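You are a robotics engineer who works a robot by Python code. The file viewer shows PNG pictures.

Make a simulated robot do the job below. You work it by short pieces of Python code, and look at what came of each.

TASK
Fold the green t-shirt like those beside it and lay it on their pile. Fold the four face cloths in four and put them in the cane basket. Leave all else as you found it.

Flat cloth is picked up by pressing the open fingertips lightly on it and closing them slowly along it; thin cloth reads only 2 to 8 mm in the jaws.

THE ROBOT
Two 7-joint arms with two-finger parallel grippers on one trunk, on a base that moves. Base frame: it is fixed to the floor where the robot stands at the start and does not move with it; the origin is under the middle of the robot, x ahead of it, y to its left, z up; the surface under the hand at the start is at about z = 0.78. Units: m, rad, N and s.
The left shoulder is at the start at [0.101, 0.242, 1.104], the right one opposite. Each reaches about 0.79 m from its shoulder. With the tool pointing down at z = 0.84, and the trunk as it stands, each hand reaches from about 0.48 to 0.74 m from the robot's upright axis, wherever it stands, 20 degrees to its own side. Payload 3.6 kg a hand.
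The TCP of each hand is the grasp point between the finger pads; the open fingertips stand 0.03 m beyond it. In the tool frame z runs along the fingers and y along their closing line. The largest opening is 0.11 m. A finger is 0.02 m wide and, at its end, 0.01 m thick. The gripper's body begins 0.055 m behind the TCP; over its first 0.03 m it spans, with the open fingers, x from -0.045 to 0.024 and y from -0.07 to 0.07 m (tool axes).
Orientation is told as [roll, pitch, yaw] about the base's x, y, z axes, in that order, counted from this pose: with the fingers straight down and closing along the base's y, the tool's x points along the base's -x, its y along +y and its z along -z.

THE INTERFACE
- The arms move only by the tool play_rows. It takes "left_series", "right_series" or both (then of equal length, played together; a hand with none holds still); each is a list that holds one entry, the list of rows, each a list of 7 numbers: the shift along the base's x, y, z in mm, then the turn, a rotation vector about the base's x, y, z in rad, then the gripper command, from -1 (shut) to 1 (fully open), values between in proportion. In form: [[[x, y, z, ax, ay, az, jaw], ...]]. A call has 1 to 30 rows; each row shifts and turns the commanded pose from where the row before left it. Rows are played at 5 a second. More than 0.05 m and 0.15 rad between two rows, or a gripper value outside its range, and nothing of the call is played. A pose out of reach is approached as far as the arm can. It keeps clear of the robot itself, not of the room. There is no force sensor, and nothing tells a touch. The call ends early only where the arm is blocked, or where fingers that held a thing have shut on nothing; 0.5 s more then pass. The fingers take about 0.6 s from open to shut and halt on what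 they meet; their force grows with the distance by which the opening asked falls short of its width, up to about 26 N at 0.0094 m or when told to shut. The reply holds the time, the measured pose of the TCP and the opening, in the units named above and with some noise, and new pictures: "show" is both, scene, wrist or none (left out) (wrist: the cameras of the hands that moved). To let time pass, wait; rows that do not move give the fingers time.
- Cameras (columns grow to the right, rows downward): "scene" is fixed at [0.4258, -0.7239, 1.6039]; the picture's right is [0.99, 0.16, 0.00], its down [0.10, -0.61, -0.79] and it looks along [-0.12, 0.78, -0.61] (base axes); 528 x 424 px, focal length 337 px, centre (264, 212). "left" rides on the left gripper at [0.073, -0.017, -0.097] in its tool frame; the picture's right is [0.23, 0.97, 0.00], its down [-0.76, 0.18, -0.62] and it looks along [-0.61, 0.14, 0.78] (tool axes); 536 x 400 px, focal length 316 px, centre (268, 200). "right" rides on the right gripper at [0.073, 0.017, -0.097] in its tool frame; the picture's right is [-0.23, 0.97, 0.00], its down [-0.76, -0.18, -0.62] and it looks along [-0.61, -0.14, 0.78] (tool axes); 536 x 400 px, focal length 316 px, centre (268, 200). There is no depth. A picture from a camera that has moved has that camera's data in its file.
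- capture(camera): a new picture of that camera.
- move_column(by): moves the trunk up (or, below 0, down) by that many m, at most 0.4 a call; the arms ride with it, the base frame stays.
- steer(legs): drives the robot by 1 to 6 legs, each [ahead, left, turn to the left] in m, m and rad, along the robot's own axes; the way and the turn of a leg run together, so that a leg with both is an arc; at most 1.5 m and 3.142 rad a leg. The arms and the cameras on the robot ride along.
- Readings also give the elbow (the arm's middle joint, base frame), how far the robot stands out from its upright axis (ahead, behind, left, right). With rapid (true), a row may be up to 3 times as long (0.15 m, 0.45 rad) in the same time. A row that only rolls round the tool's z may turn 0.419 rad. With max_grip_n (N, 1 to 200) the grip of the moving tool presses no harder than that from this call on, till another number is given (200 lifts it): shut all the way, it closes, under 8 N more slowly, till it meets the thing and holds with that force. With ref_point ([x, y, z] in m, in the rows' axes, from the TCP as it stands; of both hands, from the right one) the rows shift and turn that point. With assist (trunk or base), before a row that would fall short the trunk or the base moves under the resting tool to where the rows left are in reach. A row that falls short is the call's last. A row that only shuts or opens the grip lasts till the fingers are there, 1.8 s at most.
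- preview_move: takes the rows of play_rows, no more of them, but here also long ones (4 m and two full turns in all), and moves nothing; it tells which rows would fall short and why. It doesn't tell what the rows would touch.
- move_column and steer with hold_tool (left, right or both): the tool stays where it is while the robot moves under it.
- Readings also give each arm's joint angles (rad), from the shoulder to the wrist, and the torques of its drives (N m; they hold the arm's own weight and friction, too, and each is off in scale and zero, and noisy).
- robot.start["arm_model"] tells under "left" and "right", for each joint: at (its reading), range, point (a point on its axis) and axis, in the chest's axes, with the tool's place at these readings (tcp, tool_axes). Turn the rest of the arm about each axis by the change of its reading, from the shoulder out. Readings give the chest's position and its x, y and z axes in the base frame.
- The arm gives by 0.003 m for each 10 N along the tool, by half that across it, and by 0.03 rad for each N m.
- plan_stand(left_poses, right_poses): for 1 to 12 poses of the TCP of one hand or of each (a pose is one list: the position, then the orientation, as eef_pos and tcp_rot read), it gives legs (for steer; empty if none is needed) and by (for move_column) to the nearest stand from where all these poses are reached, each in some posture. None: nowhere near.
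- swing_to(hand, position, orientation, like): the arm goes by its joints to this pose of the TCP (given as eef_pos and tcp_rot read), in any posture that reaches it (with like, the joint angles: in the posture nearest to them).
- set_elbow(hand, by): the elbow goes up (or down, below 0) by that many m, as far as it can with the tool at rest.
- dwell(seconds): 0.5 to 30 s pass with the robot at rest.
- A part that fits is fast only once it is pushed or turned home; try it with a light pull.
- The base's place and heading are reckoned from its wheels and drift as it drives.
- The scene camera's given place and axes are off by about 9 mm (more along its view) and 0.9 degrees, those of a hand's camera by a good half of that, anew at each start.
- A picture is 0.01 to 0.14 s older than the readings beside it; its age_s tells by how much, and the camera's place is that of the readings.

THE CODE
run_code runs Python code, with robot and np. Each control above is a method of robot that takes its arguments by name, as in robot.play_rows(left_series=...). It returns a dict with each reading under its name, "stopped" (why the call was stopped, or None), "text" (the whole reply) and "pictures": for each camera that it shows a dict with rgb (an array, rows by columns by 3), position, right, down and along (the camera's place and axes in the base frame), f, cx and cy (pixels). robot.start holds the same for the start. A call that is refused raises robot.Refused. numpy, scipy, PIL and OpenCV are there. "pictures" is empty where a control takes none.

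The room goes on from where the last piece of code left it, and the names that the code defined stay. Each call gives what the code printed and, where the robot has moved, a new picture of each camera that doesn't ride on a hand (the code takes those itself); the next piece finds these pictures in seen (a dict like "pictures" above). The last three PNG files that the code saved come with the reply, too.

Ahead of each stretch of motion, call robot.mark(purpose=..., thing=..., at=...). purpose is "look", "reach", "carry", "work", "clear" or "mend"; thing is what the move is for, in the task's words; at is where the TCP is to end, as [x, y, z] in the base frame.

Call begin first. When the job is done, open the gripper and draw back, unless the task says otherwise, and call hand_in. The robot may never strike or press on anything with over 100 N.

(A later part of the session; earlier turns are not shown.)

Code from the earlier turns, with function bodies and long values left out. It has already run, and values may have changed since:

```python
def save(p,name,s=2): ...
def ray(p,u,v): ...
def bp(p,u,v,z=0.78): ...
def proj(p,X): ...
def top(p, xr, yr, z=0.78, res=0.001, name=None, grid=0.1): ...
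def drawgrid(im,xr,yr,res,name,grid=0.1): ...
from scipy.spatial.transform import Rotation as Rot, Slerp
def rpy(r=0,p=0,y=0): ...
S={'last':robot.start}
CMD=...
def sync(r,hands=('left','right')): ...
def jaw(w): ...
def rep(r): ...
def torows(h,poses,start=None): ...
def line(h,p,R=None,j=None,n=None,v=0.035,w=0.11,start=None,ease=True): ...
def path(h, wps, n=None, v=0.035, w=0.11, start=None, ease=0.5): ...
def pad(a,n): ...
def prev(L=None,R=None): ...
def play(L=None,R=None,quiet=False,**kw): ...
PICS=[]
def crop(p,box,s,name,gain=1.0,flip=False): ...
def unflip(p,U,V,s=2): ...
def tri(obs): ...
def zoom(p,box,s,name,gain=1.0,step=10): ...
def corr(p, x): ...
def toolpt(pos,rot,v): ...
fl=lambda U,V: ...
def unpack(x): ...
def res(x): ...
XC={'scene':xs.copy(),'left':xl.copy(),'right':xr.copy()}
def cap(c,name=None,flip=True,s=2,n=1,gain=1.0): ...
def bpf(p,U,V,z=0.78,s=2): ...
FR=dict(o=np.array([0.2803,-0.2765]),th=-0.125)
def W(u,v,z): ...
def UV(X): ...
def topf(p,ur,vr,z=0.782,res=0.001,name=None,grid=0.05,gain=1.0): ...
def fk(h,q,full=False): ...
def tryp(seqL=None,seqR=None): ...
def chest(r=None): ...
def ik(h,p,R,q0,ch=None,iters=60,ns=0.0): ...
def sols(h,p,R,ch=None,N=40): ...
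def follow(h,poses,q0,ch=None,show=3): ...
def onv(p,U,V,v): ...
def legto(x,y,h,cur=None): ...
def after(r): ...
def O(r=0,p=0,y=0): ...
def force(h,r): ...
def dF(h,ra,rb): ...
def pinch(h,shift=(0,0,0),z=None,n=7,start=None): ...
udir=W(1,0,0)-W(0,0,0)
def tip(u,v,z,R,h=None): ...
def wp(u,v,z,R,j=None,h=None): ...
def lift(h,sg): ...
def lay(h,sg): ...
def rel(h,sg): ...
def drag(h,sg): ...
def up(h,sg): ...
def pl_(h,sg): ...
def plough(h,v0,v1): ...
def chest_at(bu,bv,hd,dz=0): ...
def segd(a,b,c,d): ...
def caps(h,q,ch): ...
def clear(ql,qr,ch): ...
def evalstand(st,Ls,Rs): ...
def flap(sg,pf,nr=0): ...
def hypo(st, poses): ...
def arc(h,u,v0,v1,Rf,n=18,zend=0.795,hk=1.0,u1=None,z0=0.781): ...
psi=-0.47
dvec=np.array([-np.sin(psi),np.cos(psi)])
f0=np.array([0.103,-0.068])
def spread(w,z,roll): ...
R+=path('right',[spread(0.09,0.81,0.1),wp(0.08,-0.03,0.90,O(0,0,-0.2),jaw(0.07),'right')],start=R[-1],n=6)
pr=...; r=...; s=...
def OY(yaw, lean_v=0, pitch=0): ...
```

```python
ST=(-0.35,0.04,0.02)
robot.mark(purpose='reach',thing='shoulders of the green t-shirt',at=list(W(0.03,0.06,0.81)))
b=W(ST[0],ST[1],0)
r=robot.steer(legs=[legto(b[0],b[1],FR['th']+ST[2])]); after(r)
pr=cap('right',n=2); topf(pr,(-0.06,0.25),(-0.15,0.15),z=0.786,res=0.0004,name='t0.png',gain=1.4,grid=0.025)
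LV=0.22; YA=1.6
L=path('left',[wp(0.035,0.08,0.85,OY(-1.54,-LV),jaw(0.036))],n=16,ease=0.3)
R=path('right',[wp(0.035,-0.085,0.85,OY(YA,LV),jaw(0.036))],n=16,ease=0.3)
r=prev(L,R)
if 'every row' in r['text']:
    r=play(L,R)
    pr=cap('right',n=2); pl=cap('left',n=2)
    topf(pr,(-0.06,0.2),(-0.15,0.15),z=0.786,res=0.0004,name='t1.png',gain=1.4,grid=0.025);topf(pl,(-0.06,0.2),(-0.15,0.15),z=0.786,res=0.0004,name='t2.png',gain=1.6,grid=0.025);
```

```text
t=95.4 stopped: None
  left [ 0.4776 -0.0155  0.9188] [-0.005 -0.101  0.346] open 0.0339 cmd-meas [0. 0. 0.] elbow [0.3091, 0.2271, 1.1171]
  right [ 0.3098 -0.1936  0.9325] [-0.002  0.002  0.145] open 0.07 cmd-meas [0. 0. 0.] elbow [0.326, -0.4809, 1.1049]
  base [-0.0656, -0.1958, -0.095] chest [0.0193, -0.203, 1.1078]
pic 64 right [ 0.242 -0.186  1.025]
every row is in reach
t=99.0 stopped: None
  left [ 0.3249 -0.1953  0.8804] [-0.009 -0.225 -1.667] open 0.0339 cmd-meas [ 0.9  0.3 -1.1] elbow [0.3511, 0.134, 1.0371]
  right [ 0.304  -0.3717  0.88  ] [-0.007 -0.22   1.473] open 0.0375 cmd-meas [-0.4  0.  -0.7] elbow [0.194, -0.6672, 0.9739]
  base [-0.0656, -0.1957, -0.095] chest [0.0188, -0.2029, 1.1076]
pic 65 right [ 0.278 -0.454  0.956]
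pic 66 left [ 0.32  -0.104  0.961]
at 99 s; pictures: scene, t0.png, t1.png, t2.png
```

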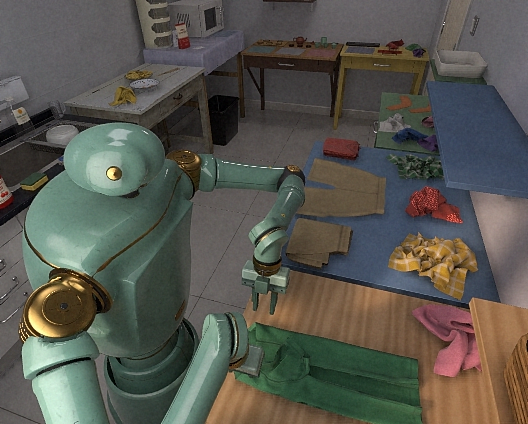

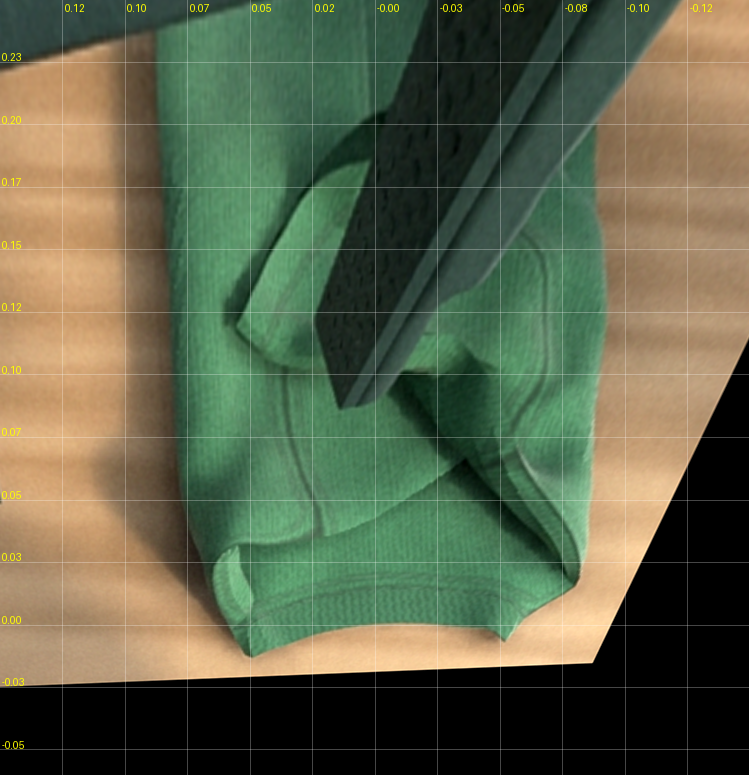

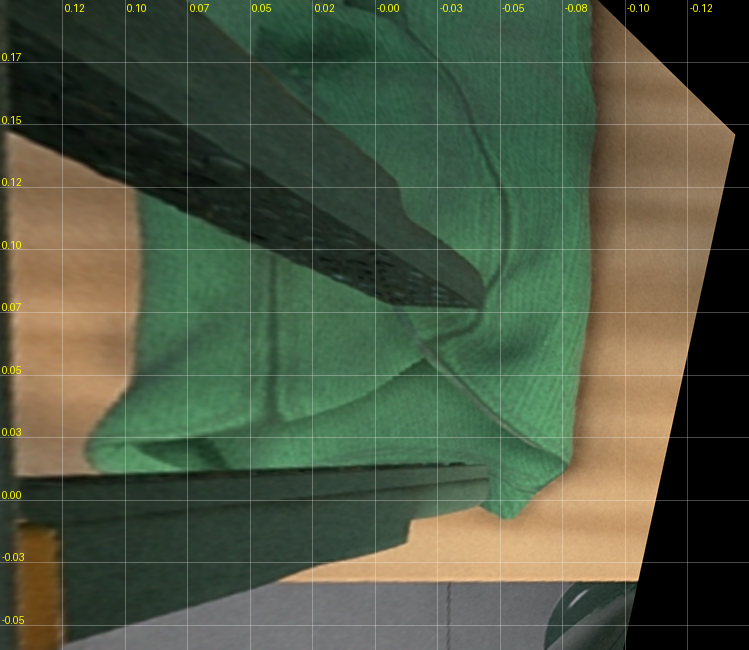

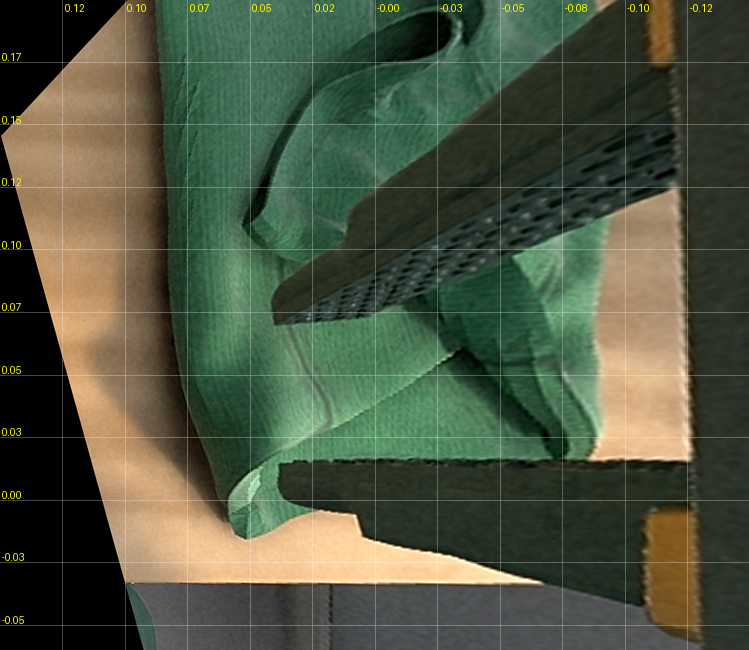

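```python
LV=0.16
OL=lambda p=-0.035: OY(-1.54,-LV,p); OR_=lambda p=-0.035: OY(1.6,LV,p)
L=line('left',tip(0.025,0.053,0.781,OL(),'left'),OL(),jaw(0.05),n=5)
R=line('right',tip(0.028,-0.057,0.781,OR_(),'right'),OR_(),jaw(0.05),n=5)
r=prev(L,R)
if 'every row' in r['text']:
    r=play(L,R)
    dl=(CMD['left']['p']-r['left_eef_pos'])[2]; dr=(CMD['right']['p']-r['right_eef_pos'])[2]
    pr=cap('right','r0.png',n=2)
    if dl<-0.0005 and dr<-0.0005:
        robot.mark(purpose='work',thing='pinch the shoulders of the green t-shirt',at=list(W(0.048,0.053,0.81)))
        r=play(pinch('left',0.021*udir,z=r['left_eef_pos'][2]-0.0013,n=8),pinch('right',0.021*udir,z=r['right_eef_pos'][2]-0.0013,n=8))
    pr=cap('right','r.png',n=2); pl=cap('left','l.png',n=2,gain=1.3)
```

```text
every row is in reach
t=100.8 stopped: None
  left [ 0.3107 -0.2224  0.8115] [ 0.033 -0.159 -1.67 ] open 0.048 cmd-meas [ 0.6  0.2 -1.3] elbow [0.3481, 0.095, 0.9932]
  right [ 0.299  -0.3414  0.8137] [-0.039 -0.162  1.478] open 0.0477 cmd-meas [ 0.4  0.2 -0.8] elbow [0.1911, -0.633, 0.9261]
  base [-0.0656, -0.1957, -0.095] chest [0.0186, -0.203, 1.1079]
pic 67 right [ 0.271 -0.419  0.894]
t=102.9 stopped: None
  left [ 0.3306 -0.2247  0.8118] [ 0.03 -0.16 -1.67] open 0.0086 cmd-meas [ 1.5 -0.1 -1.6] elbow [0.3479, 0.0951, 0.9949]
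  right [ 0.3192 -0.3431  0.8141] [-0.042 -0.16   1.484] open 0.0084 cmd-meas [ 1.  -0.7 -1.7] elbow [0.1959, -0.6278, 0.9248]
  base [-0.0657, -0.1957, -0.095] chest [0.0182, -0.2029, 1.1078]
pic 68 right [ 0.291 -0.421  0.894]
pic 69 left [ 0.322 -0.138  0.898]
at 103 s; pictures: scene, r0.png, r.png, l.png
```

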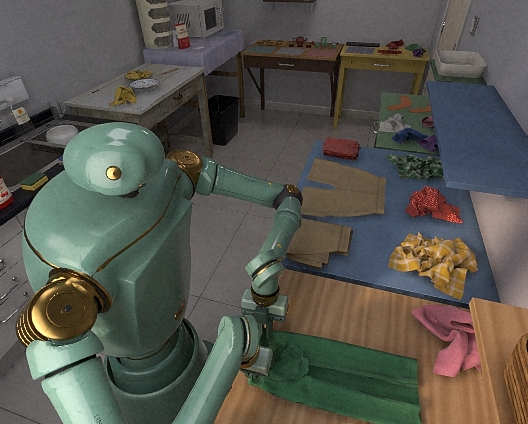

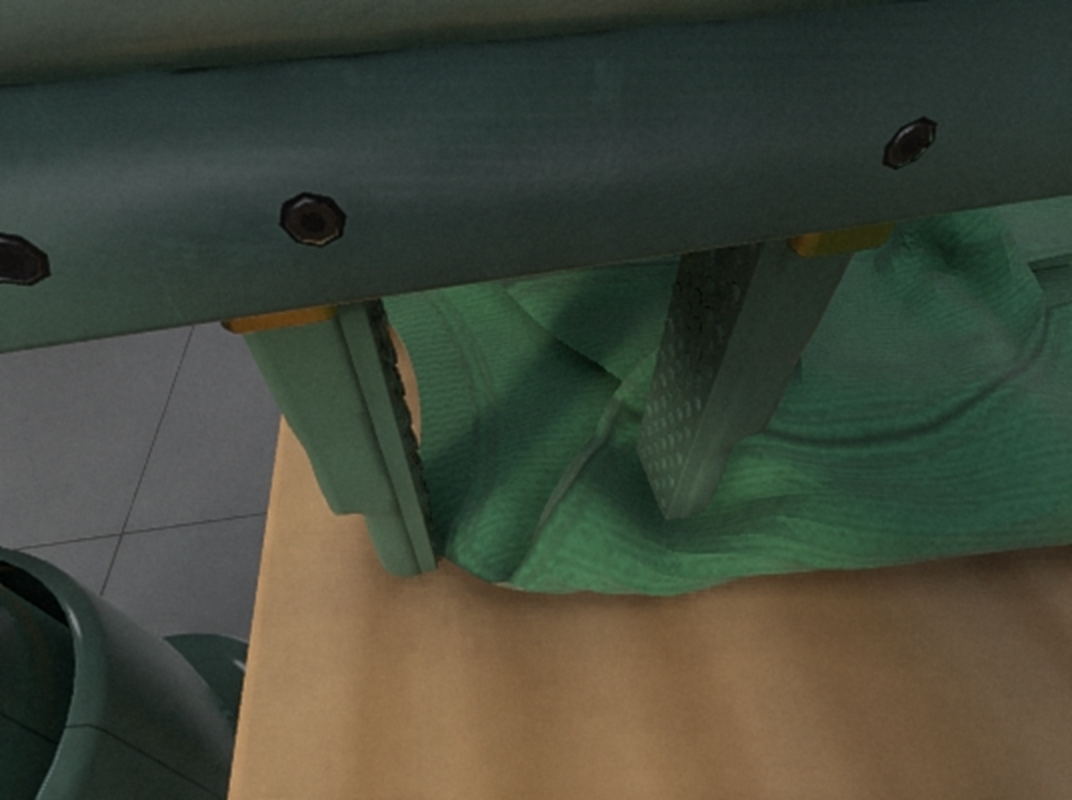

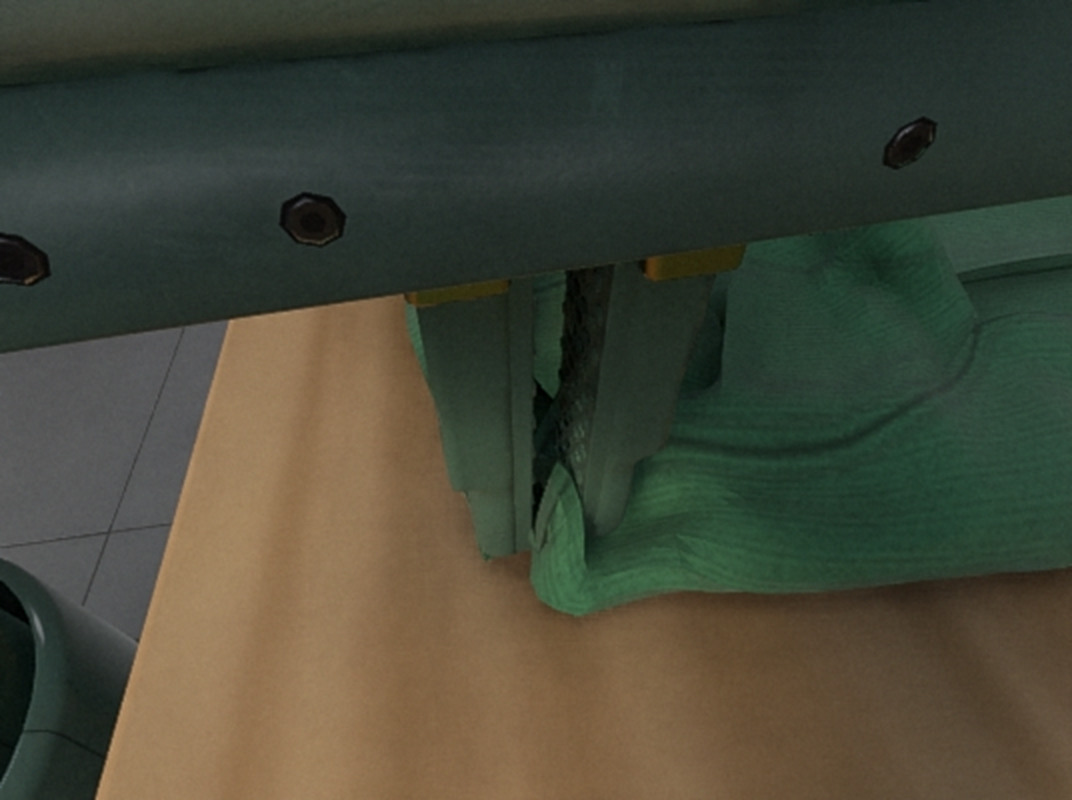

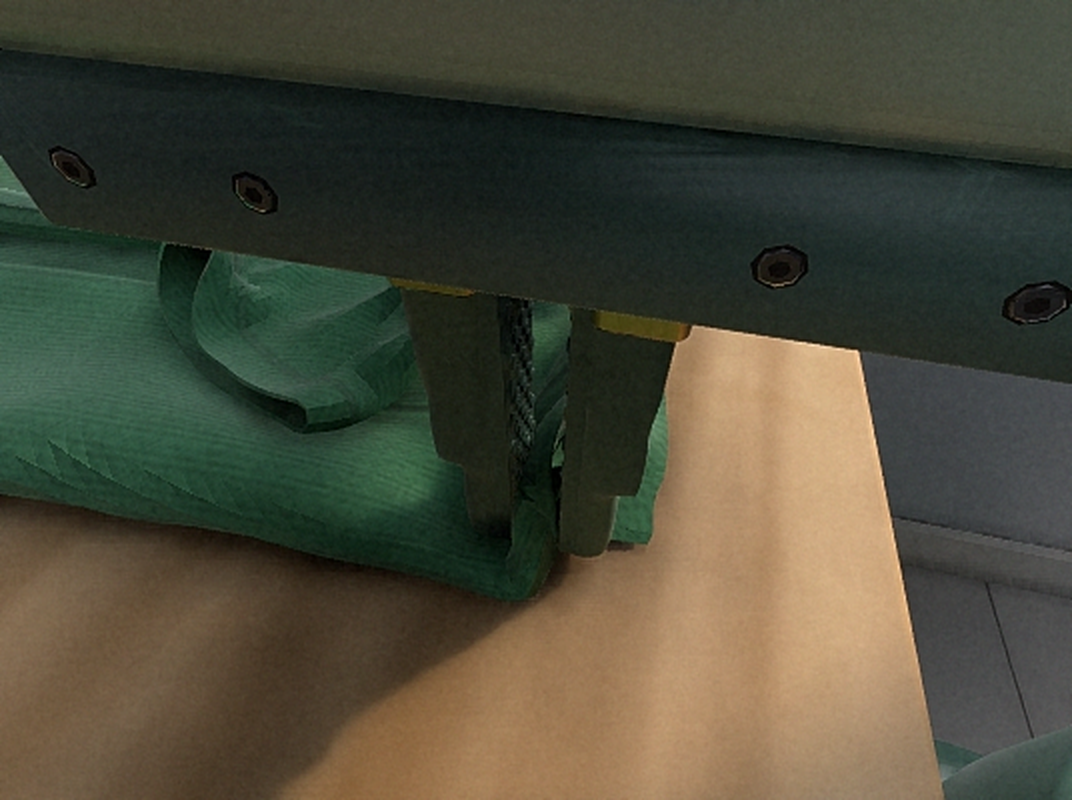

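```python
def xf(h,v0,Of,du):
    return path(h,[wp(0.068+du,v0,0.83,Of(-0.05),-1,h),wp(0.125+du,v0+0.002,0.878,Of(-0.05),-1,h),wp(0.205+du,v0+0.005,0.895,Of(-0.05),-1,h),wp(0.29+du,v0+0.009,0.875,Of(-0.1),-1,h),wp(0.34+du,v0+0.011,0.84,Of(-0.2),-1,h),wp(0.358+du,v0+0.011,0.816,Of(-0.25),-1,h)],n=22)
L=xf('left',0.053,OL,-0.001);R=xf('right',-0.057,OR_,0.003)
r=prev(L,R)
if 'every row' in r['text']:
    robot.mark(purpose='work',thing='fold the green t-shirt in half',at=list(L[-1][0]))
    r=play(L,R)
    pr=cap('right','r.png',n=2); pl=cap('left','l.png',n=2,gain=1.3)
    s=cap('scene',n=6); topf(s,(-0.1,0.6),(-0.3,0.35),z=0.79,res=0.0008,name='top.png',gain=1.2);
```

```text
every row is in reach
t=108.1 stopped: None
  left [ 0.6351 -0.2514  0.8448] [ 0.245 -0.164 -1.709] open 0.005 cmd-meas [ 0.7 -0.5 -0.5] elbow [0.3571, -0.0479, 1.0441]
  right [ 0.6252 -0.3702  0.8473] [-0.256 -0.152  1.517] open 0.0048 cmd-meas [-0.3 -0.8 -0.3] elbow [0.3048, -0.4939, 0.996]
  base [-0.0656, -0.1957, -0.095] chest [0.0189, -0.2029, 1.1072]
pic 70 right [ 0.581 -0.446  0.922]
pic 71 left [ 0.609 -0.162  0.925]
pic 72 scene [ 0.426 -0.719  1.598]
at 110 s; pictures: scene, r.png, l.png, top.png
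```

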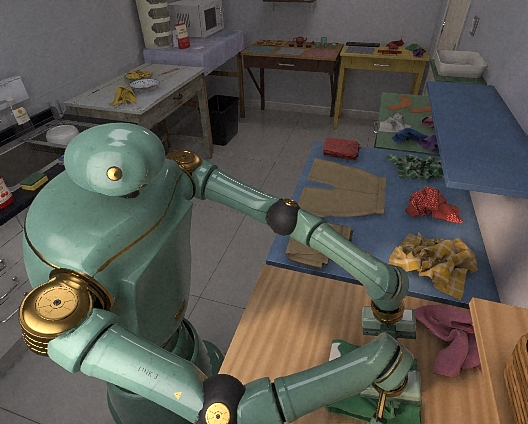

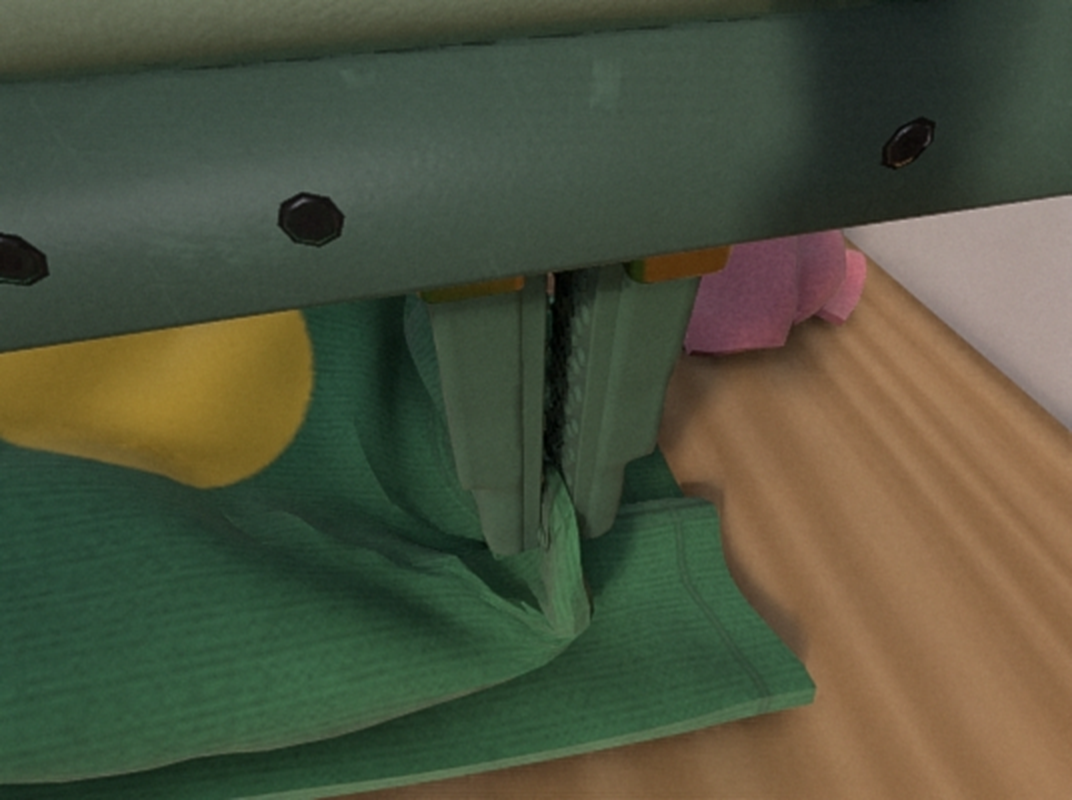

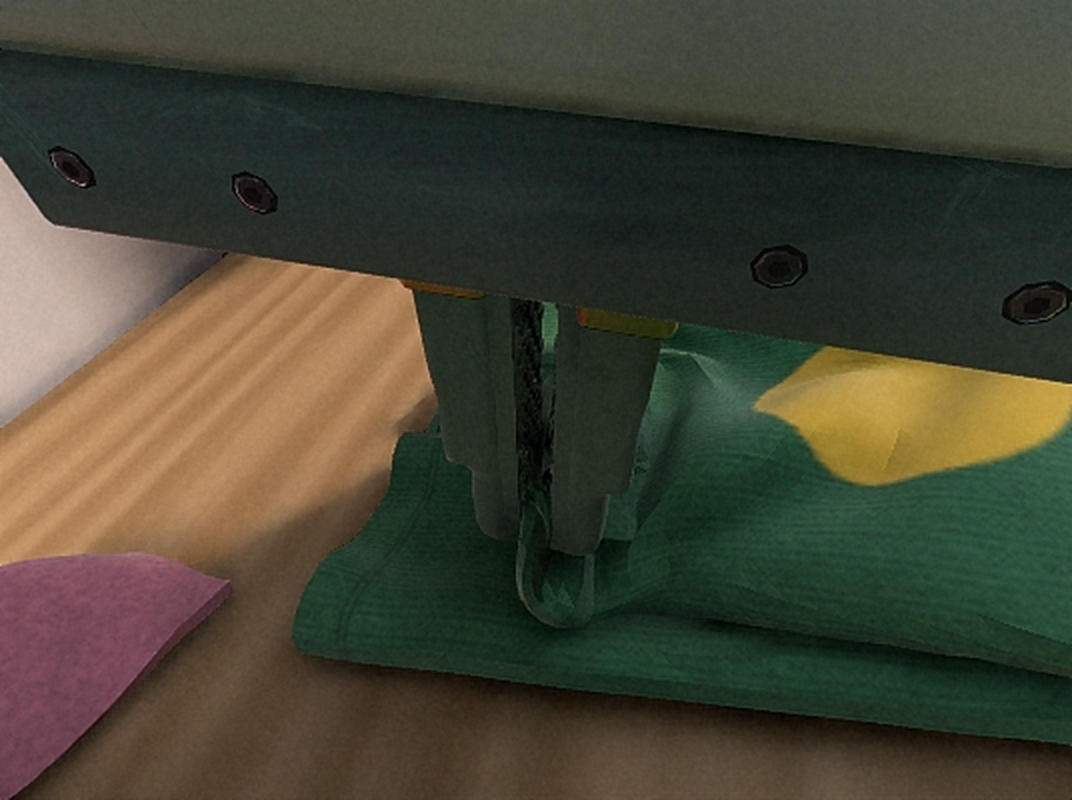

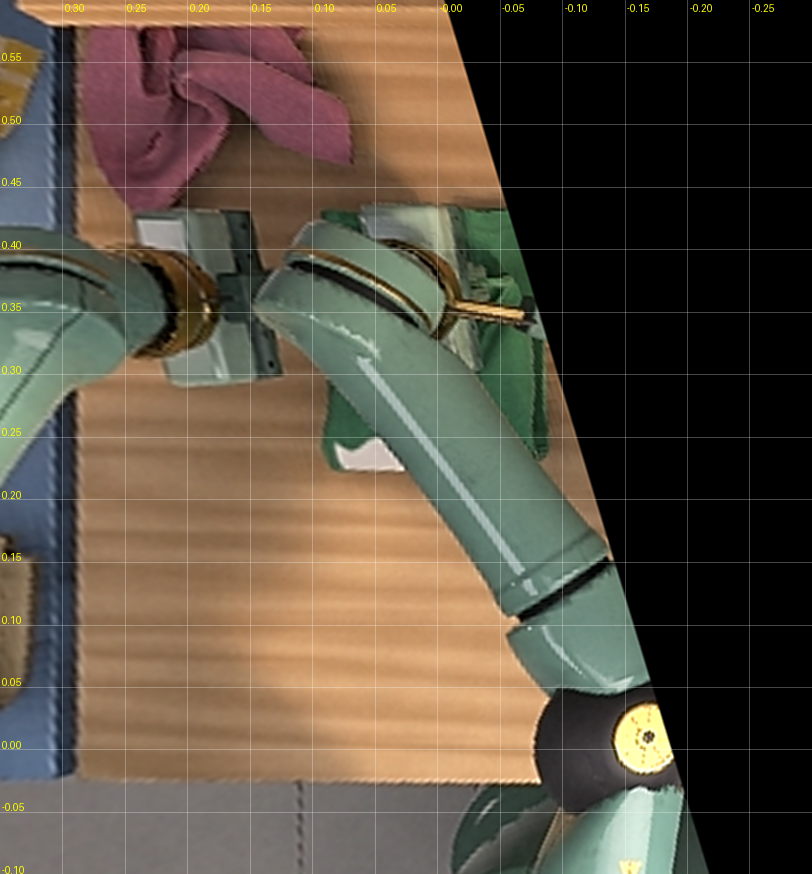

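```python
def relb(h,v,Of,du):
    def q(un,zn,w,p): # near fingertip given
        return wp(un+du+w/2*np.cos(p),v,zn+w/2*abs(np.sin(p)),Of(p),jaw(w),h)
    a=[wp(0.36+du,v,0.811,Of(-0.25),-1,h),q(0.349,0.809,0.022,-0.25),q(0.338,0.808,0.045,-0.25),q(0.333,0.806,0.06,-0.25)]
    a+=path(h,[q(0.37,0.803,0.05,-0.38),q(0.412,0.799,0.04,-0.52)],start=a[-1],n=7,ease=0.2)
    return a
L=relb('left',0.066,OL,-0.001);R=relb('right',-0.048,OR_,0.003)
L+=path('left',[wp(0.43,0.075,0.835,OL(-0.56),jaw(0.04),'left'),wp(0.33,0.17,0.90,OY(-1.2,-0.1,-0.25),jaw(0.04),'left')],start=L[-1],n=7)
R+=path('right',[wp(0.43,-0.05,0.835,OR_(-0.56),jaw(0.04),'right'),wp(0.31,-0.06,0.90,OY(1.2,0.1,-0.2),jaw(0.06),'right')],start=R[-1],n=7)
r=prev(L,R)
if 'every row' in r['text']:
    robot.mark(purpose='clear',thing='collar of the green t-shirt',at=list(L[-1][0]))
    r=play(L,R)
    pr=cap('right','r.png',n=2); pl=cap('left','l.png',n=2,gain=1.3)
    s=cap('scene',n=6); topf(s,(-0.1,0.6),(-0.3,0.35),z=0.79,res=0.0008,name='top.png',gain=1.2);
```

```text
left hand would fall short: row 9, 10, 11 (row 9: the arm is stretched; short by 0.008 m and 0.035 rad; another posture of the arm reaches the last pose; with assist the robot looks for a place from which the rows are in reach)
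at 110 s; pictures: scene
```

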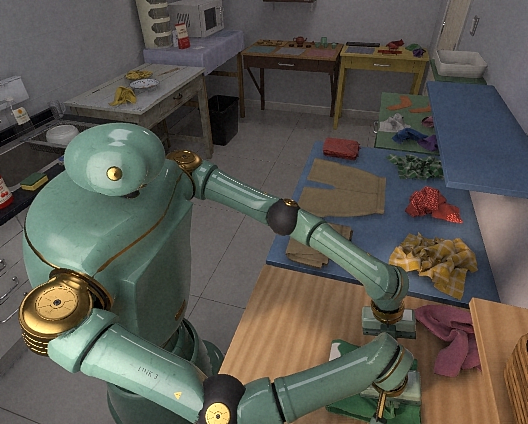

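```python
b=W(-0.28,0.06,0)
robot.mark(purpose='work',thing='fold the green t-shirt in half',at=list(CMD['left']['p']))
r=robot.steer(legs=[legto(b[0],b[1],FR['th']+0.0)],hold_tool='both'); rep(r); sync(r)
def relb(h,v,Of,du):
    def q(un,zn,w,p): return wp(un+du+w/2*np.cos(p),v,zn+w/2*abs(np.sin(p)),Of(p),jaw(w),h)
    a=[wp(0.36+du,v,0.811,Of(-0.25),-1,h),q(0.349,0.809,0.022,-0.25),q(0.338,0.808,0.045,-0.25),q(0.333,0.806,0.06,-0.25)]
    a+=path(h,[q(0.37,0.803,0.05,-0.3),q(0.415,0.798,0.04,-0.42)],start=a[-1],n=7,ease=0.2)
    return a
L=relb('left',0.066,OL,-0.001);R=relb('right',-0.048,OR_,0.003)
L+=path('left',[wp(0.435,0.075,0.835,OL(-0.45),jaw(0.04),'left'),wp(0.33,0.17,0.90,OY(-1.2,-0.1,-0.2),jaw(0.04),'left')],start=L[-1],n=7)
R+=path('right',[wp(0.435,-0.05,0.835,OR_(-0.45),jaw(0.04),'right'),wp(0.30,-0.06,0.90,OY(1.2,0.1,-0.15),jaw(0.06),'right')],start=R[-1],n=7)
r=prev(L,R)
if 'every row' in r['text']:
    robot.mark(purpose='clear',thing='collar of the green t-shirt',at=list(L[-1][0]))
    r=play(L,R)
    pr=cap('right','r.png',n=2); pl=cap('left','l.png',n=2,gain=1.3)
    s=cap('scene',n=6); topf(s,(-0.1,0.6),(-0.3,0.35),z=0.79,res=0.0008,name='top.png',gain=1.2);
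```

```text
t=112.8 stopped: None
  left [ 0.6344 -0.2526  0.8441] [ 0.246 -0.164 -1.712] open 0.005 cmd-meas [1.4 0.7 0.2] elbow [0.4442, 0.0331, 1.0191]
  right [ 0.6239 -0.3714  0.8475] [-0.255 -0.148  1.513] open 0.0048 cmd-meas [ 1.   0.4 -0.5] elbow [0.3352, -0.5409, 0.9541]
  base [0.0141, -0.1796, -0.126] chest [0.0936, -0.1921, 1.1079]
every row is in reach
t=117.4 stopped: None
  left [ 0.6233 -0.1451  0.929 ] [ 0.15  -0.162 -1.346] open 0.0394 cmd-meas [ 0.1 -0.2 -0.1] elbow [0.444, 0.125, 1.0691]
  right [ 0.5655 -0.3763  0.9317] [-0.105 -0.152  1.089] open 0.0611 cmd-meas [0.2 0.5 0.1] elbow [0.3421, -0.5759, 1.004]
  base [0.014, -0.1796, -0.126] chest [0.0932, -0.1922, 1.108]
pic 73 right [ 0.505 -0.433  1.011]
pic 74 left [ 0.576 -0.068  1.012]
pic 75 scene [ 0.426 -0.719  1.598]
at 117 s; pictures: scene, r.png, l.png, top.png
```

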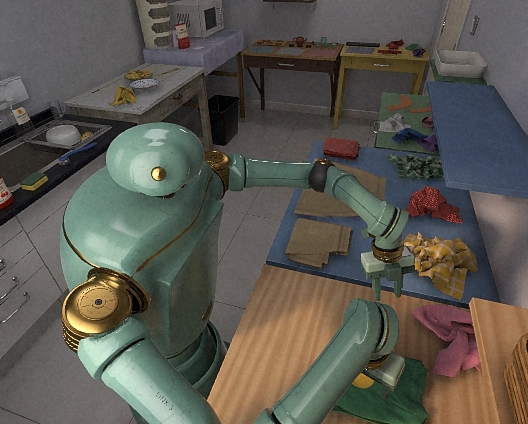

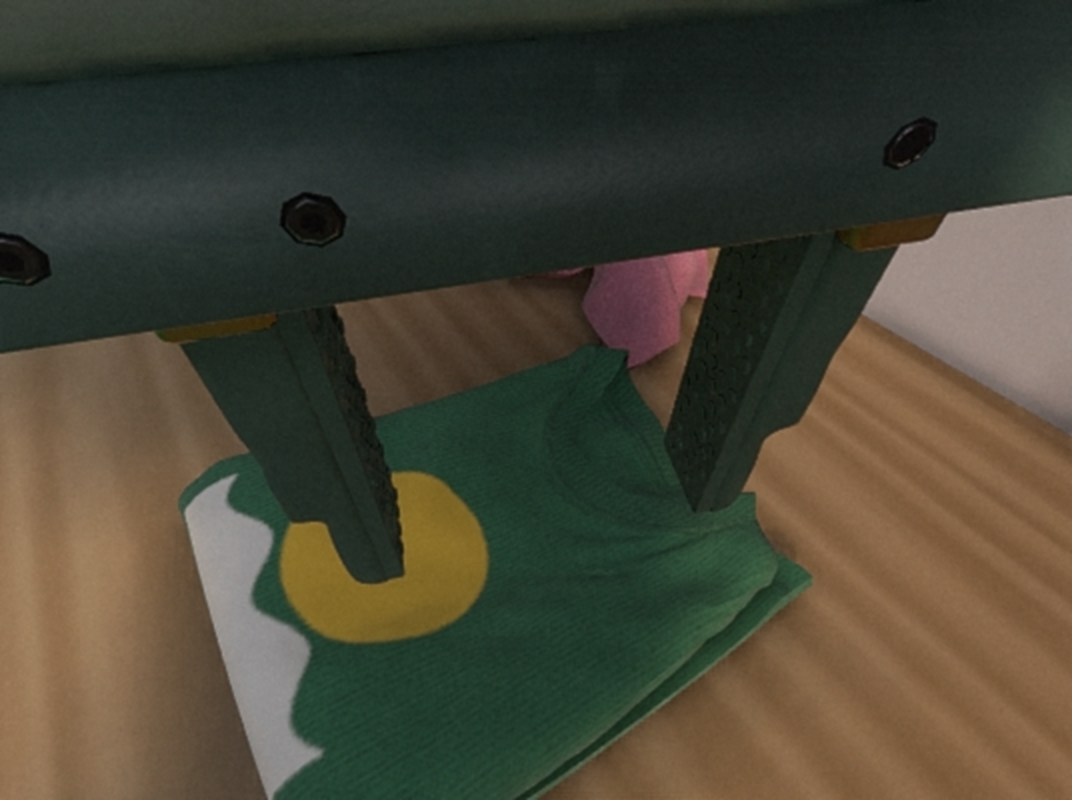

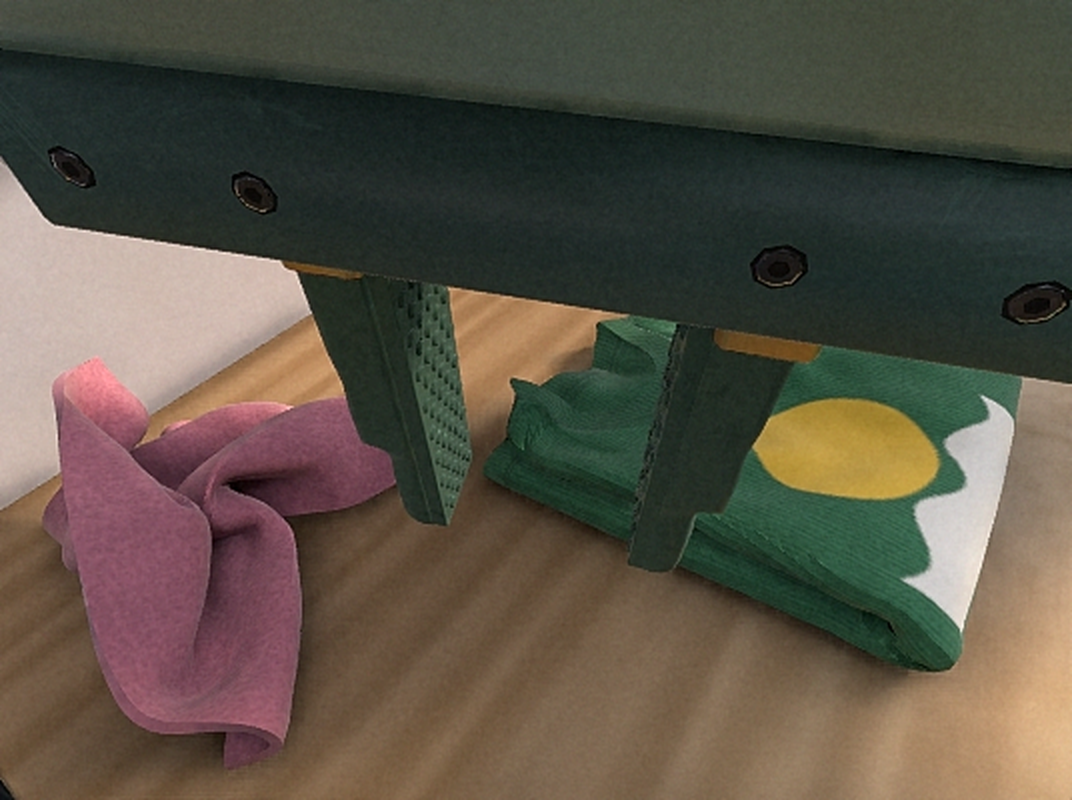

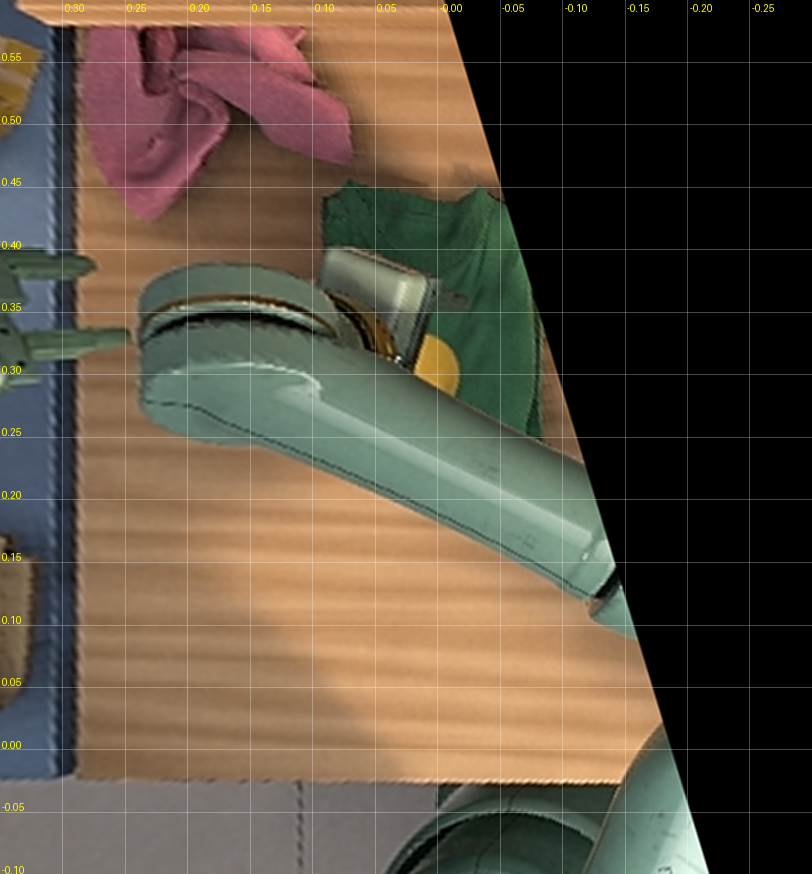

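```python
topf(pr,(0.18,0.5),(-0.15,0.15),z=0.795,res=0.0004,name='t1.png',gain=1.4,grid=0.025)
topf(pl,(0.18,0.5),(-0.15,0.15),z=0.795,res=0.0004,name='t2.png',gain=1.4,grid=0.025)
topf(PICS[2],(0.03,0.33),(-0.55,-0.22),z=0.81,res=0.0004,name='t3.png',gain=1.6,grid=0.025)
print(tri([(PICS[2],*fl(871,415)),(corr(PICS[0],XC['right']),*fl(619,738))]))
print(UV(tri([(PICS[2],*fl(871,415)),(corr(PICS[0],XC['right']),*fl(619,738))])[0]))
print(UV(tri([(PICS[2],*fl(742,594)),(PICS[42],*fl(903,516))])[0]))
a=path('right',[wp(0.345,0.009,0.79,O(),0),wp(0.345,0.009,0.88,O(),0),wp(0.18,-0.37,0.89,O(0,0,1.57),0),wp(0.18,-0.37,0.82,O(0,0,1.57),0)],n=30)
o=follow('right',a,S['last']['right_joint angles'],show=0); print([UV(x[2]).round(2).tolist() for x in o[::4]],min(x[3] for x in o))
```

```text
(array([ 0.4014, -0.7149,  0.8152]), [array([2.9, 2.4]), array([-2.1, -2.4])])
[ 0.1748 -0.4199  0.8152]
[ 0.0766 -0.2905  0.8302]
[[0.1, -0.29, 1.01], [0.11, -0.25, 1.01], [0.12, -0.2, 1.01], [0.13, -0.18, 1.04], [0.12, -0.27, 1.07], [0.02, -0.42, 1.07], [-0.08, -0.48, 1.08], [-0.09, -0.48, 1.07]] 0.4778417494110863
at 117 s; pictures: t1.png, t2.png, t3.png
```

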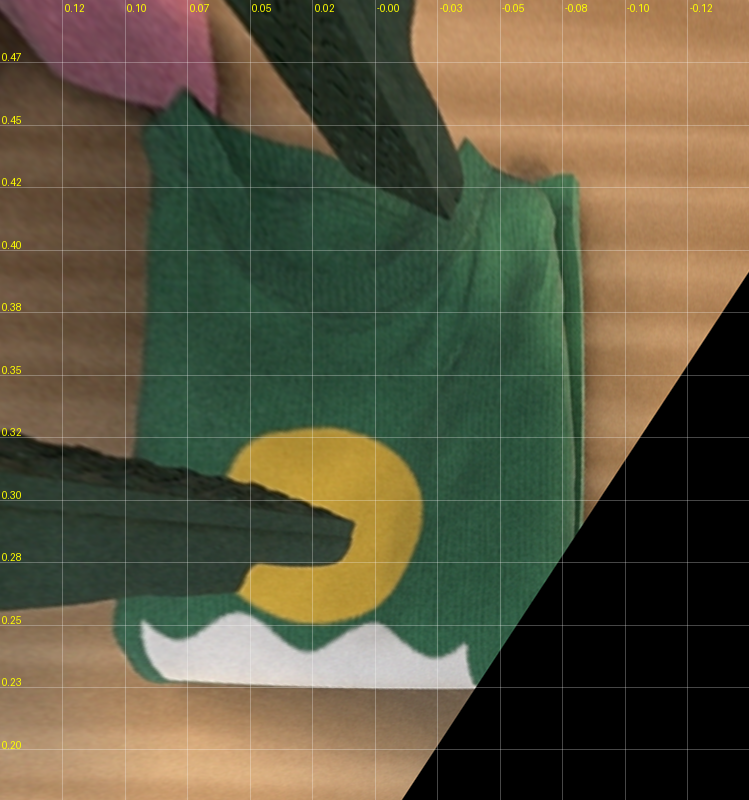

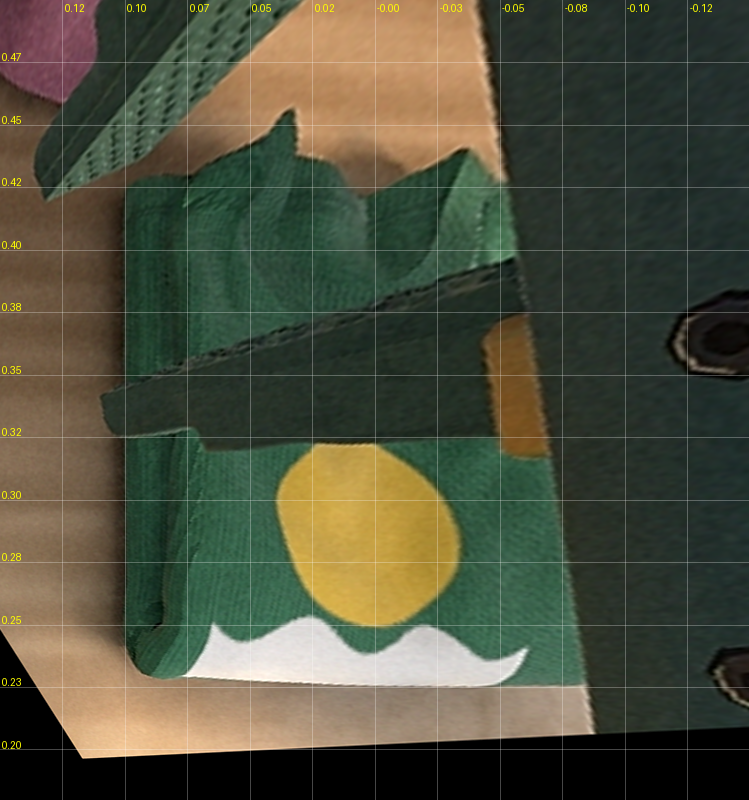

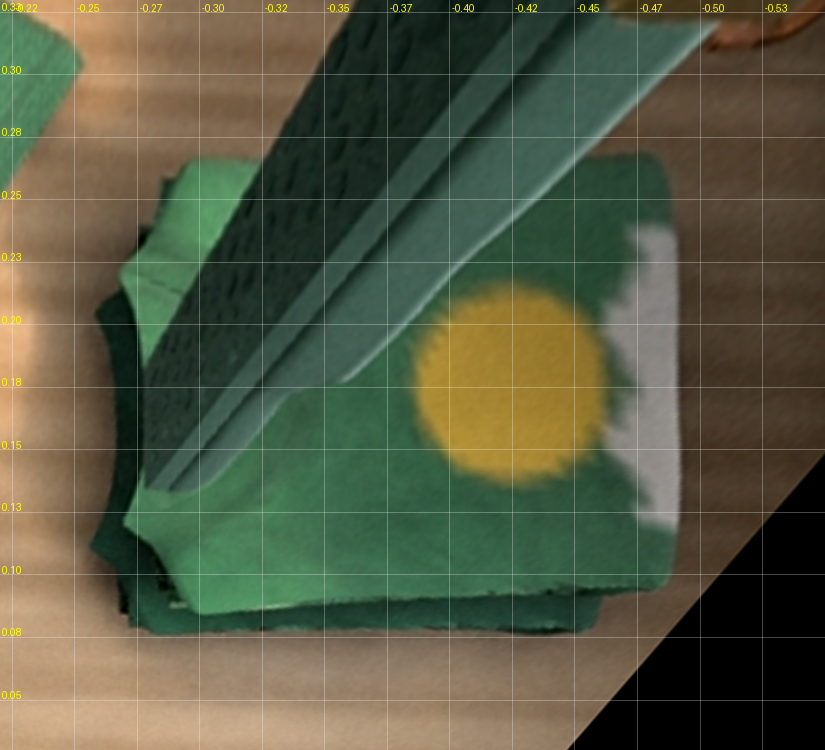

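```python
robot.mark(purpose='reach',thing='folded green t-shirt',at=list(W(0.34,0.008,0.816)))
b=W(-0.28,0.13,0)
r=robot.steer(legs=[legto(b[0],b[1],FR['th'])]); after(r)
R=path('right',[wp(0.335,0.008,0.85,O(0,0,0.05),jaw(0.09),'right'),wp(0.34,0.008,0.815,O(),jaw(0.09),'right'),wp(0.34,0.008,0.7845,O(),jaw(0.09),'right')],n=16,ease=0.3)
L=line('left',tip(0.27,0.27,0.88,OY(-1.3,-0.25,0),'left'),OY(-1.3,-0.25,0),n=8)
r=prev(L,R)
if 'every row' in r['text']:
    r=play(L,R)
    pr=cap('right','r.png',n=2); pl=cap('left','l.png',n=2,gain=1.3)
```

```text
t=118.7 stopped: None
  left [ 0.6282 -0.0755  0.9289] [ 0.15  -0.162 -1.344] open 0.0394 cmd-meas [0. 0. 0.] elbow [0.4479, 0.1929, 1.0689]
  right [ 0.5708 -0.3067  0.9315] [-0.105 -0.149  1.093] open 0.0611 cmd-meas [0. 0. 0.] elbow [0.3489, -0.5079, 1.004]
  base [0.0151, -0.1151, -0.126] chest [0.0983, -0.1238, 1.108]
every row is in reach
t=122.4 stopped: None
  left [ 0.5817 -0.0352  0.9096] [-0.064 -0.239 -1.415] open 0.0394 cmd-meas [ 1.1  0.3 -0.9] elbow [0.425, 0.247, 1.0488]
  right [ 0.6185 -0.3117  0.8196] [-0.002 -0.001 -0.121] open 0.0901 cmd-meas [ 0.1  0.7 -2.8] elbow [0.3681, -0.4559, 0.9989]
  base [0.0151, -0.1151, -0.127] chest [0.0973, -0.1243, 1.1083]
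pic 76 right [ 0.555 -0.287  0.912]
pic 77 left [0.56  0.054 0.99 ]
at 124 s; pictures: scene, r.png, l.png
```

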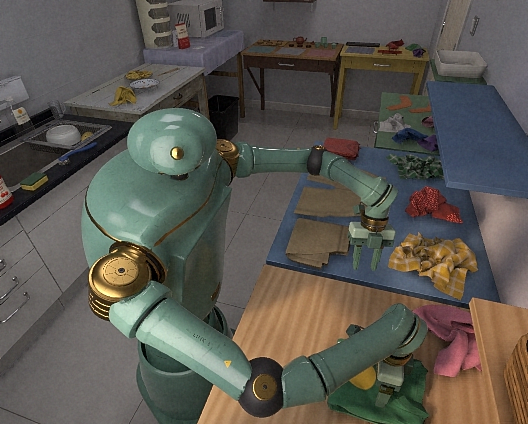

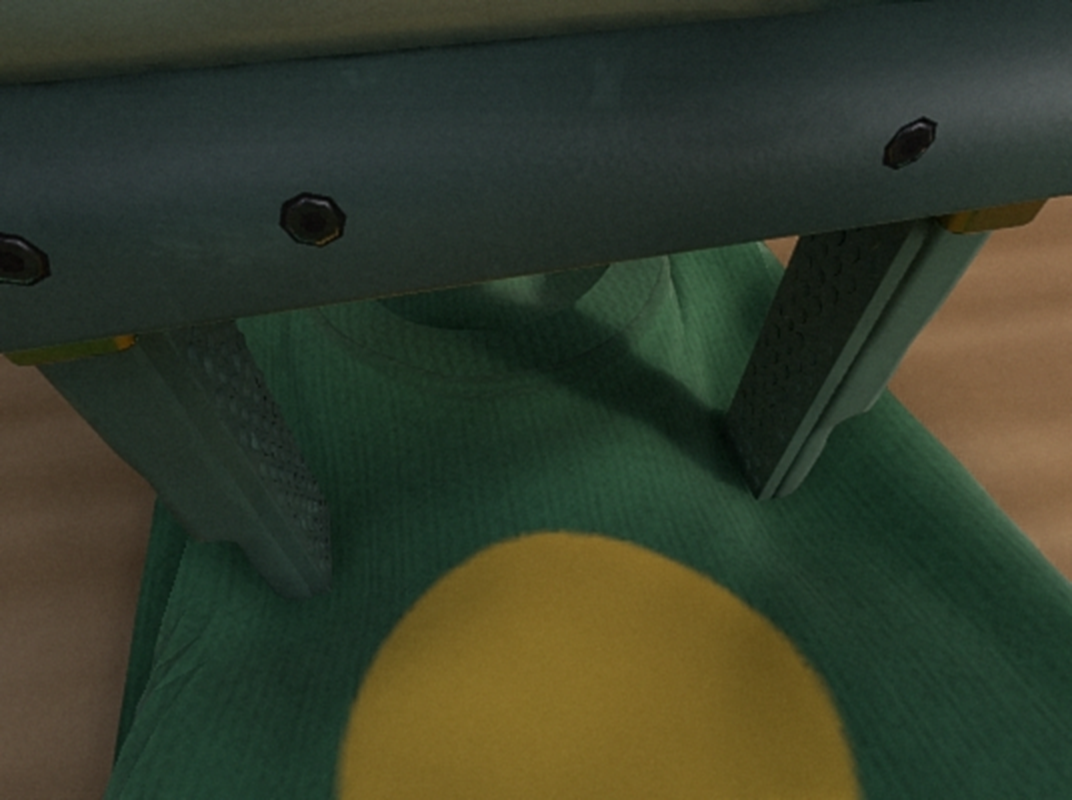

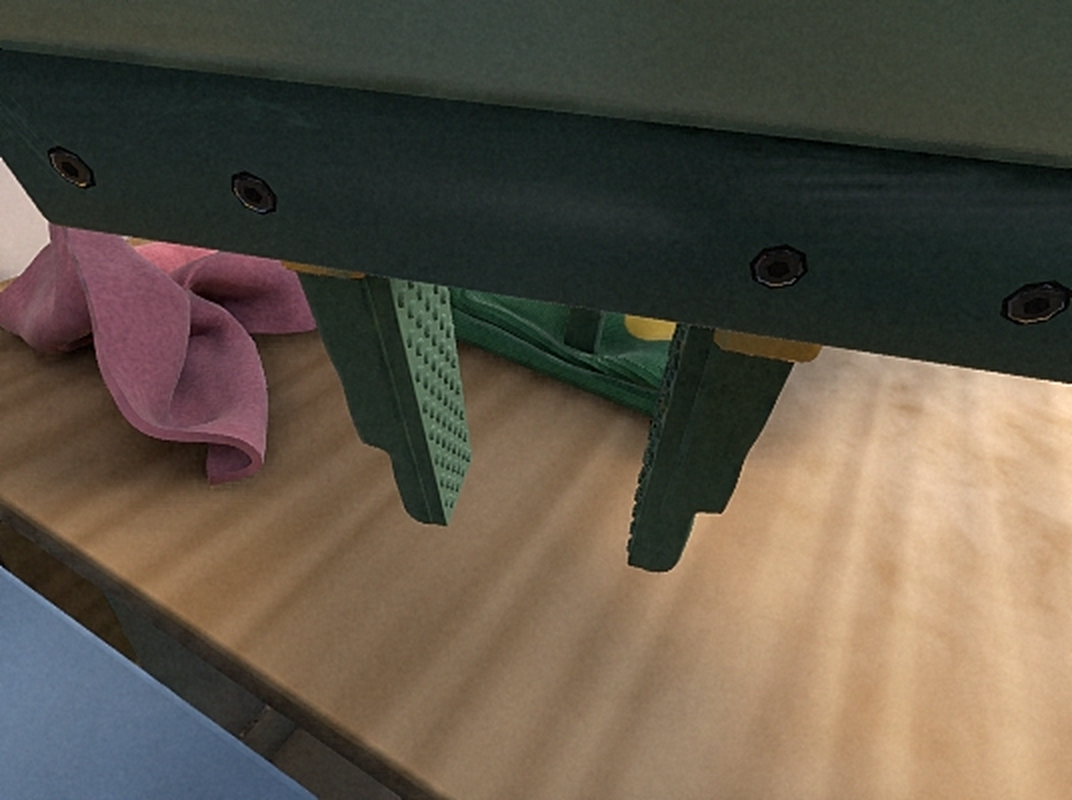

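```python
robot.mark(purpose='work',thing='pinch the folded green t-shirt',at=list(CMD['right']['p']))
r=play(R=pinch('right',z=0.8177,n=14))
pr=cap('right','r.png',n=2); pl=cap('left','l.png',n=2,gain=1.3)
s=cap('scene',n=6); zoom(s,(300,300,460,424),6,'c1.png',1.4)
```

```text
t=129.3 stopped: None
  left [ 0.582  -0.0355  0.9088] [-0.064 -0.239 -1.415] open 0.0394 cmd-meas [ 0.8  0.6 -0.1] elbow [0.425, 0.247, 1.0488]
  right [ 0.6188 -0.3107  0.8204] [-0.002  0.002 -0.129] open 0.0141 cmd-meas [-0.2 -0.3 -2.7] elbow [0.3691, -0.4561, 1.0]
  base [0.0151, -0.1151, -0.127] chest [0.0977, -0.1244, 1.1081]
pic 78 right [ 0.556 -0.285  0.913]
pic 79 left [0.56  0.054 0.989]
pic 80 scene [ 0.426 -0.719  1.598]
at 131 s; pictures: scene, r.png, l.png, c1.png
```

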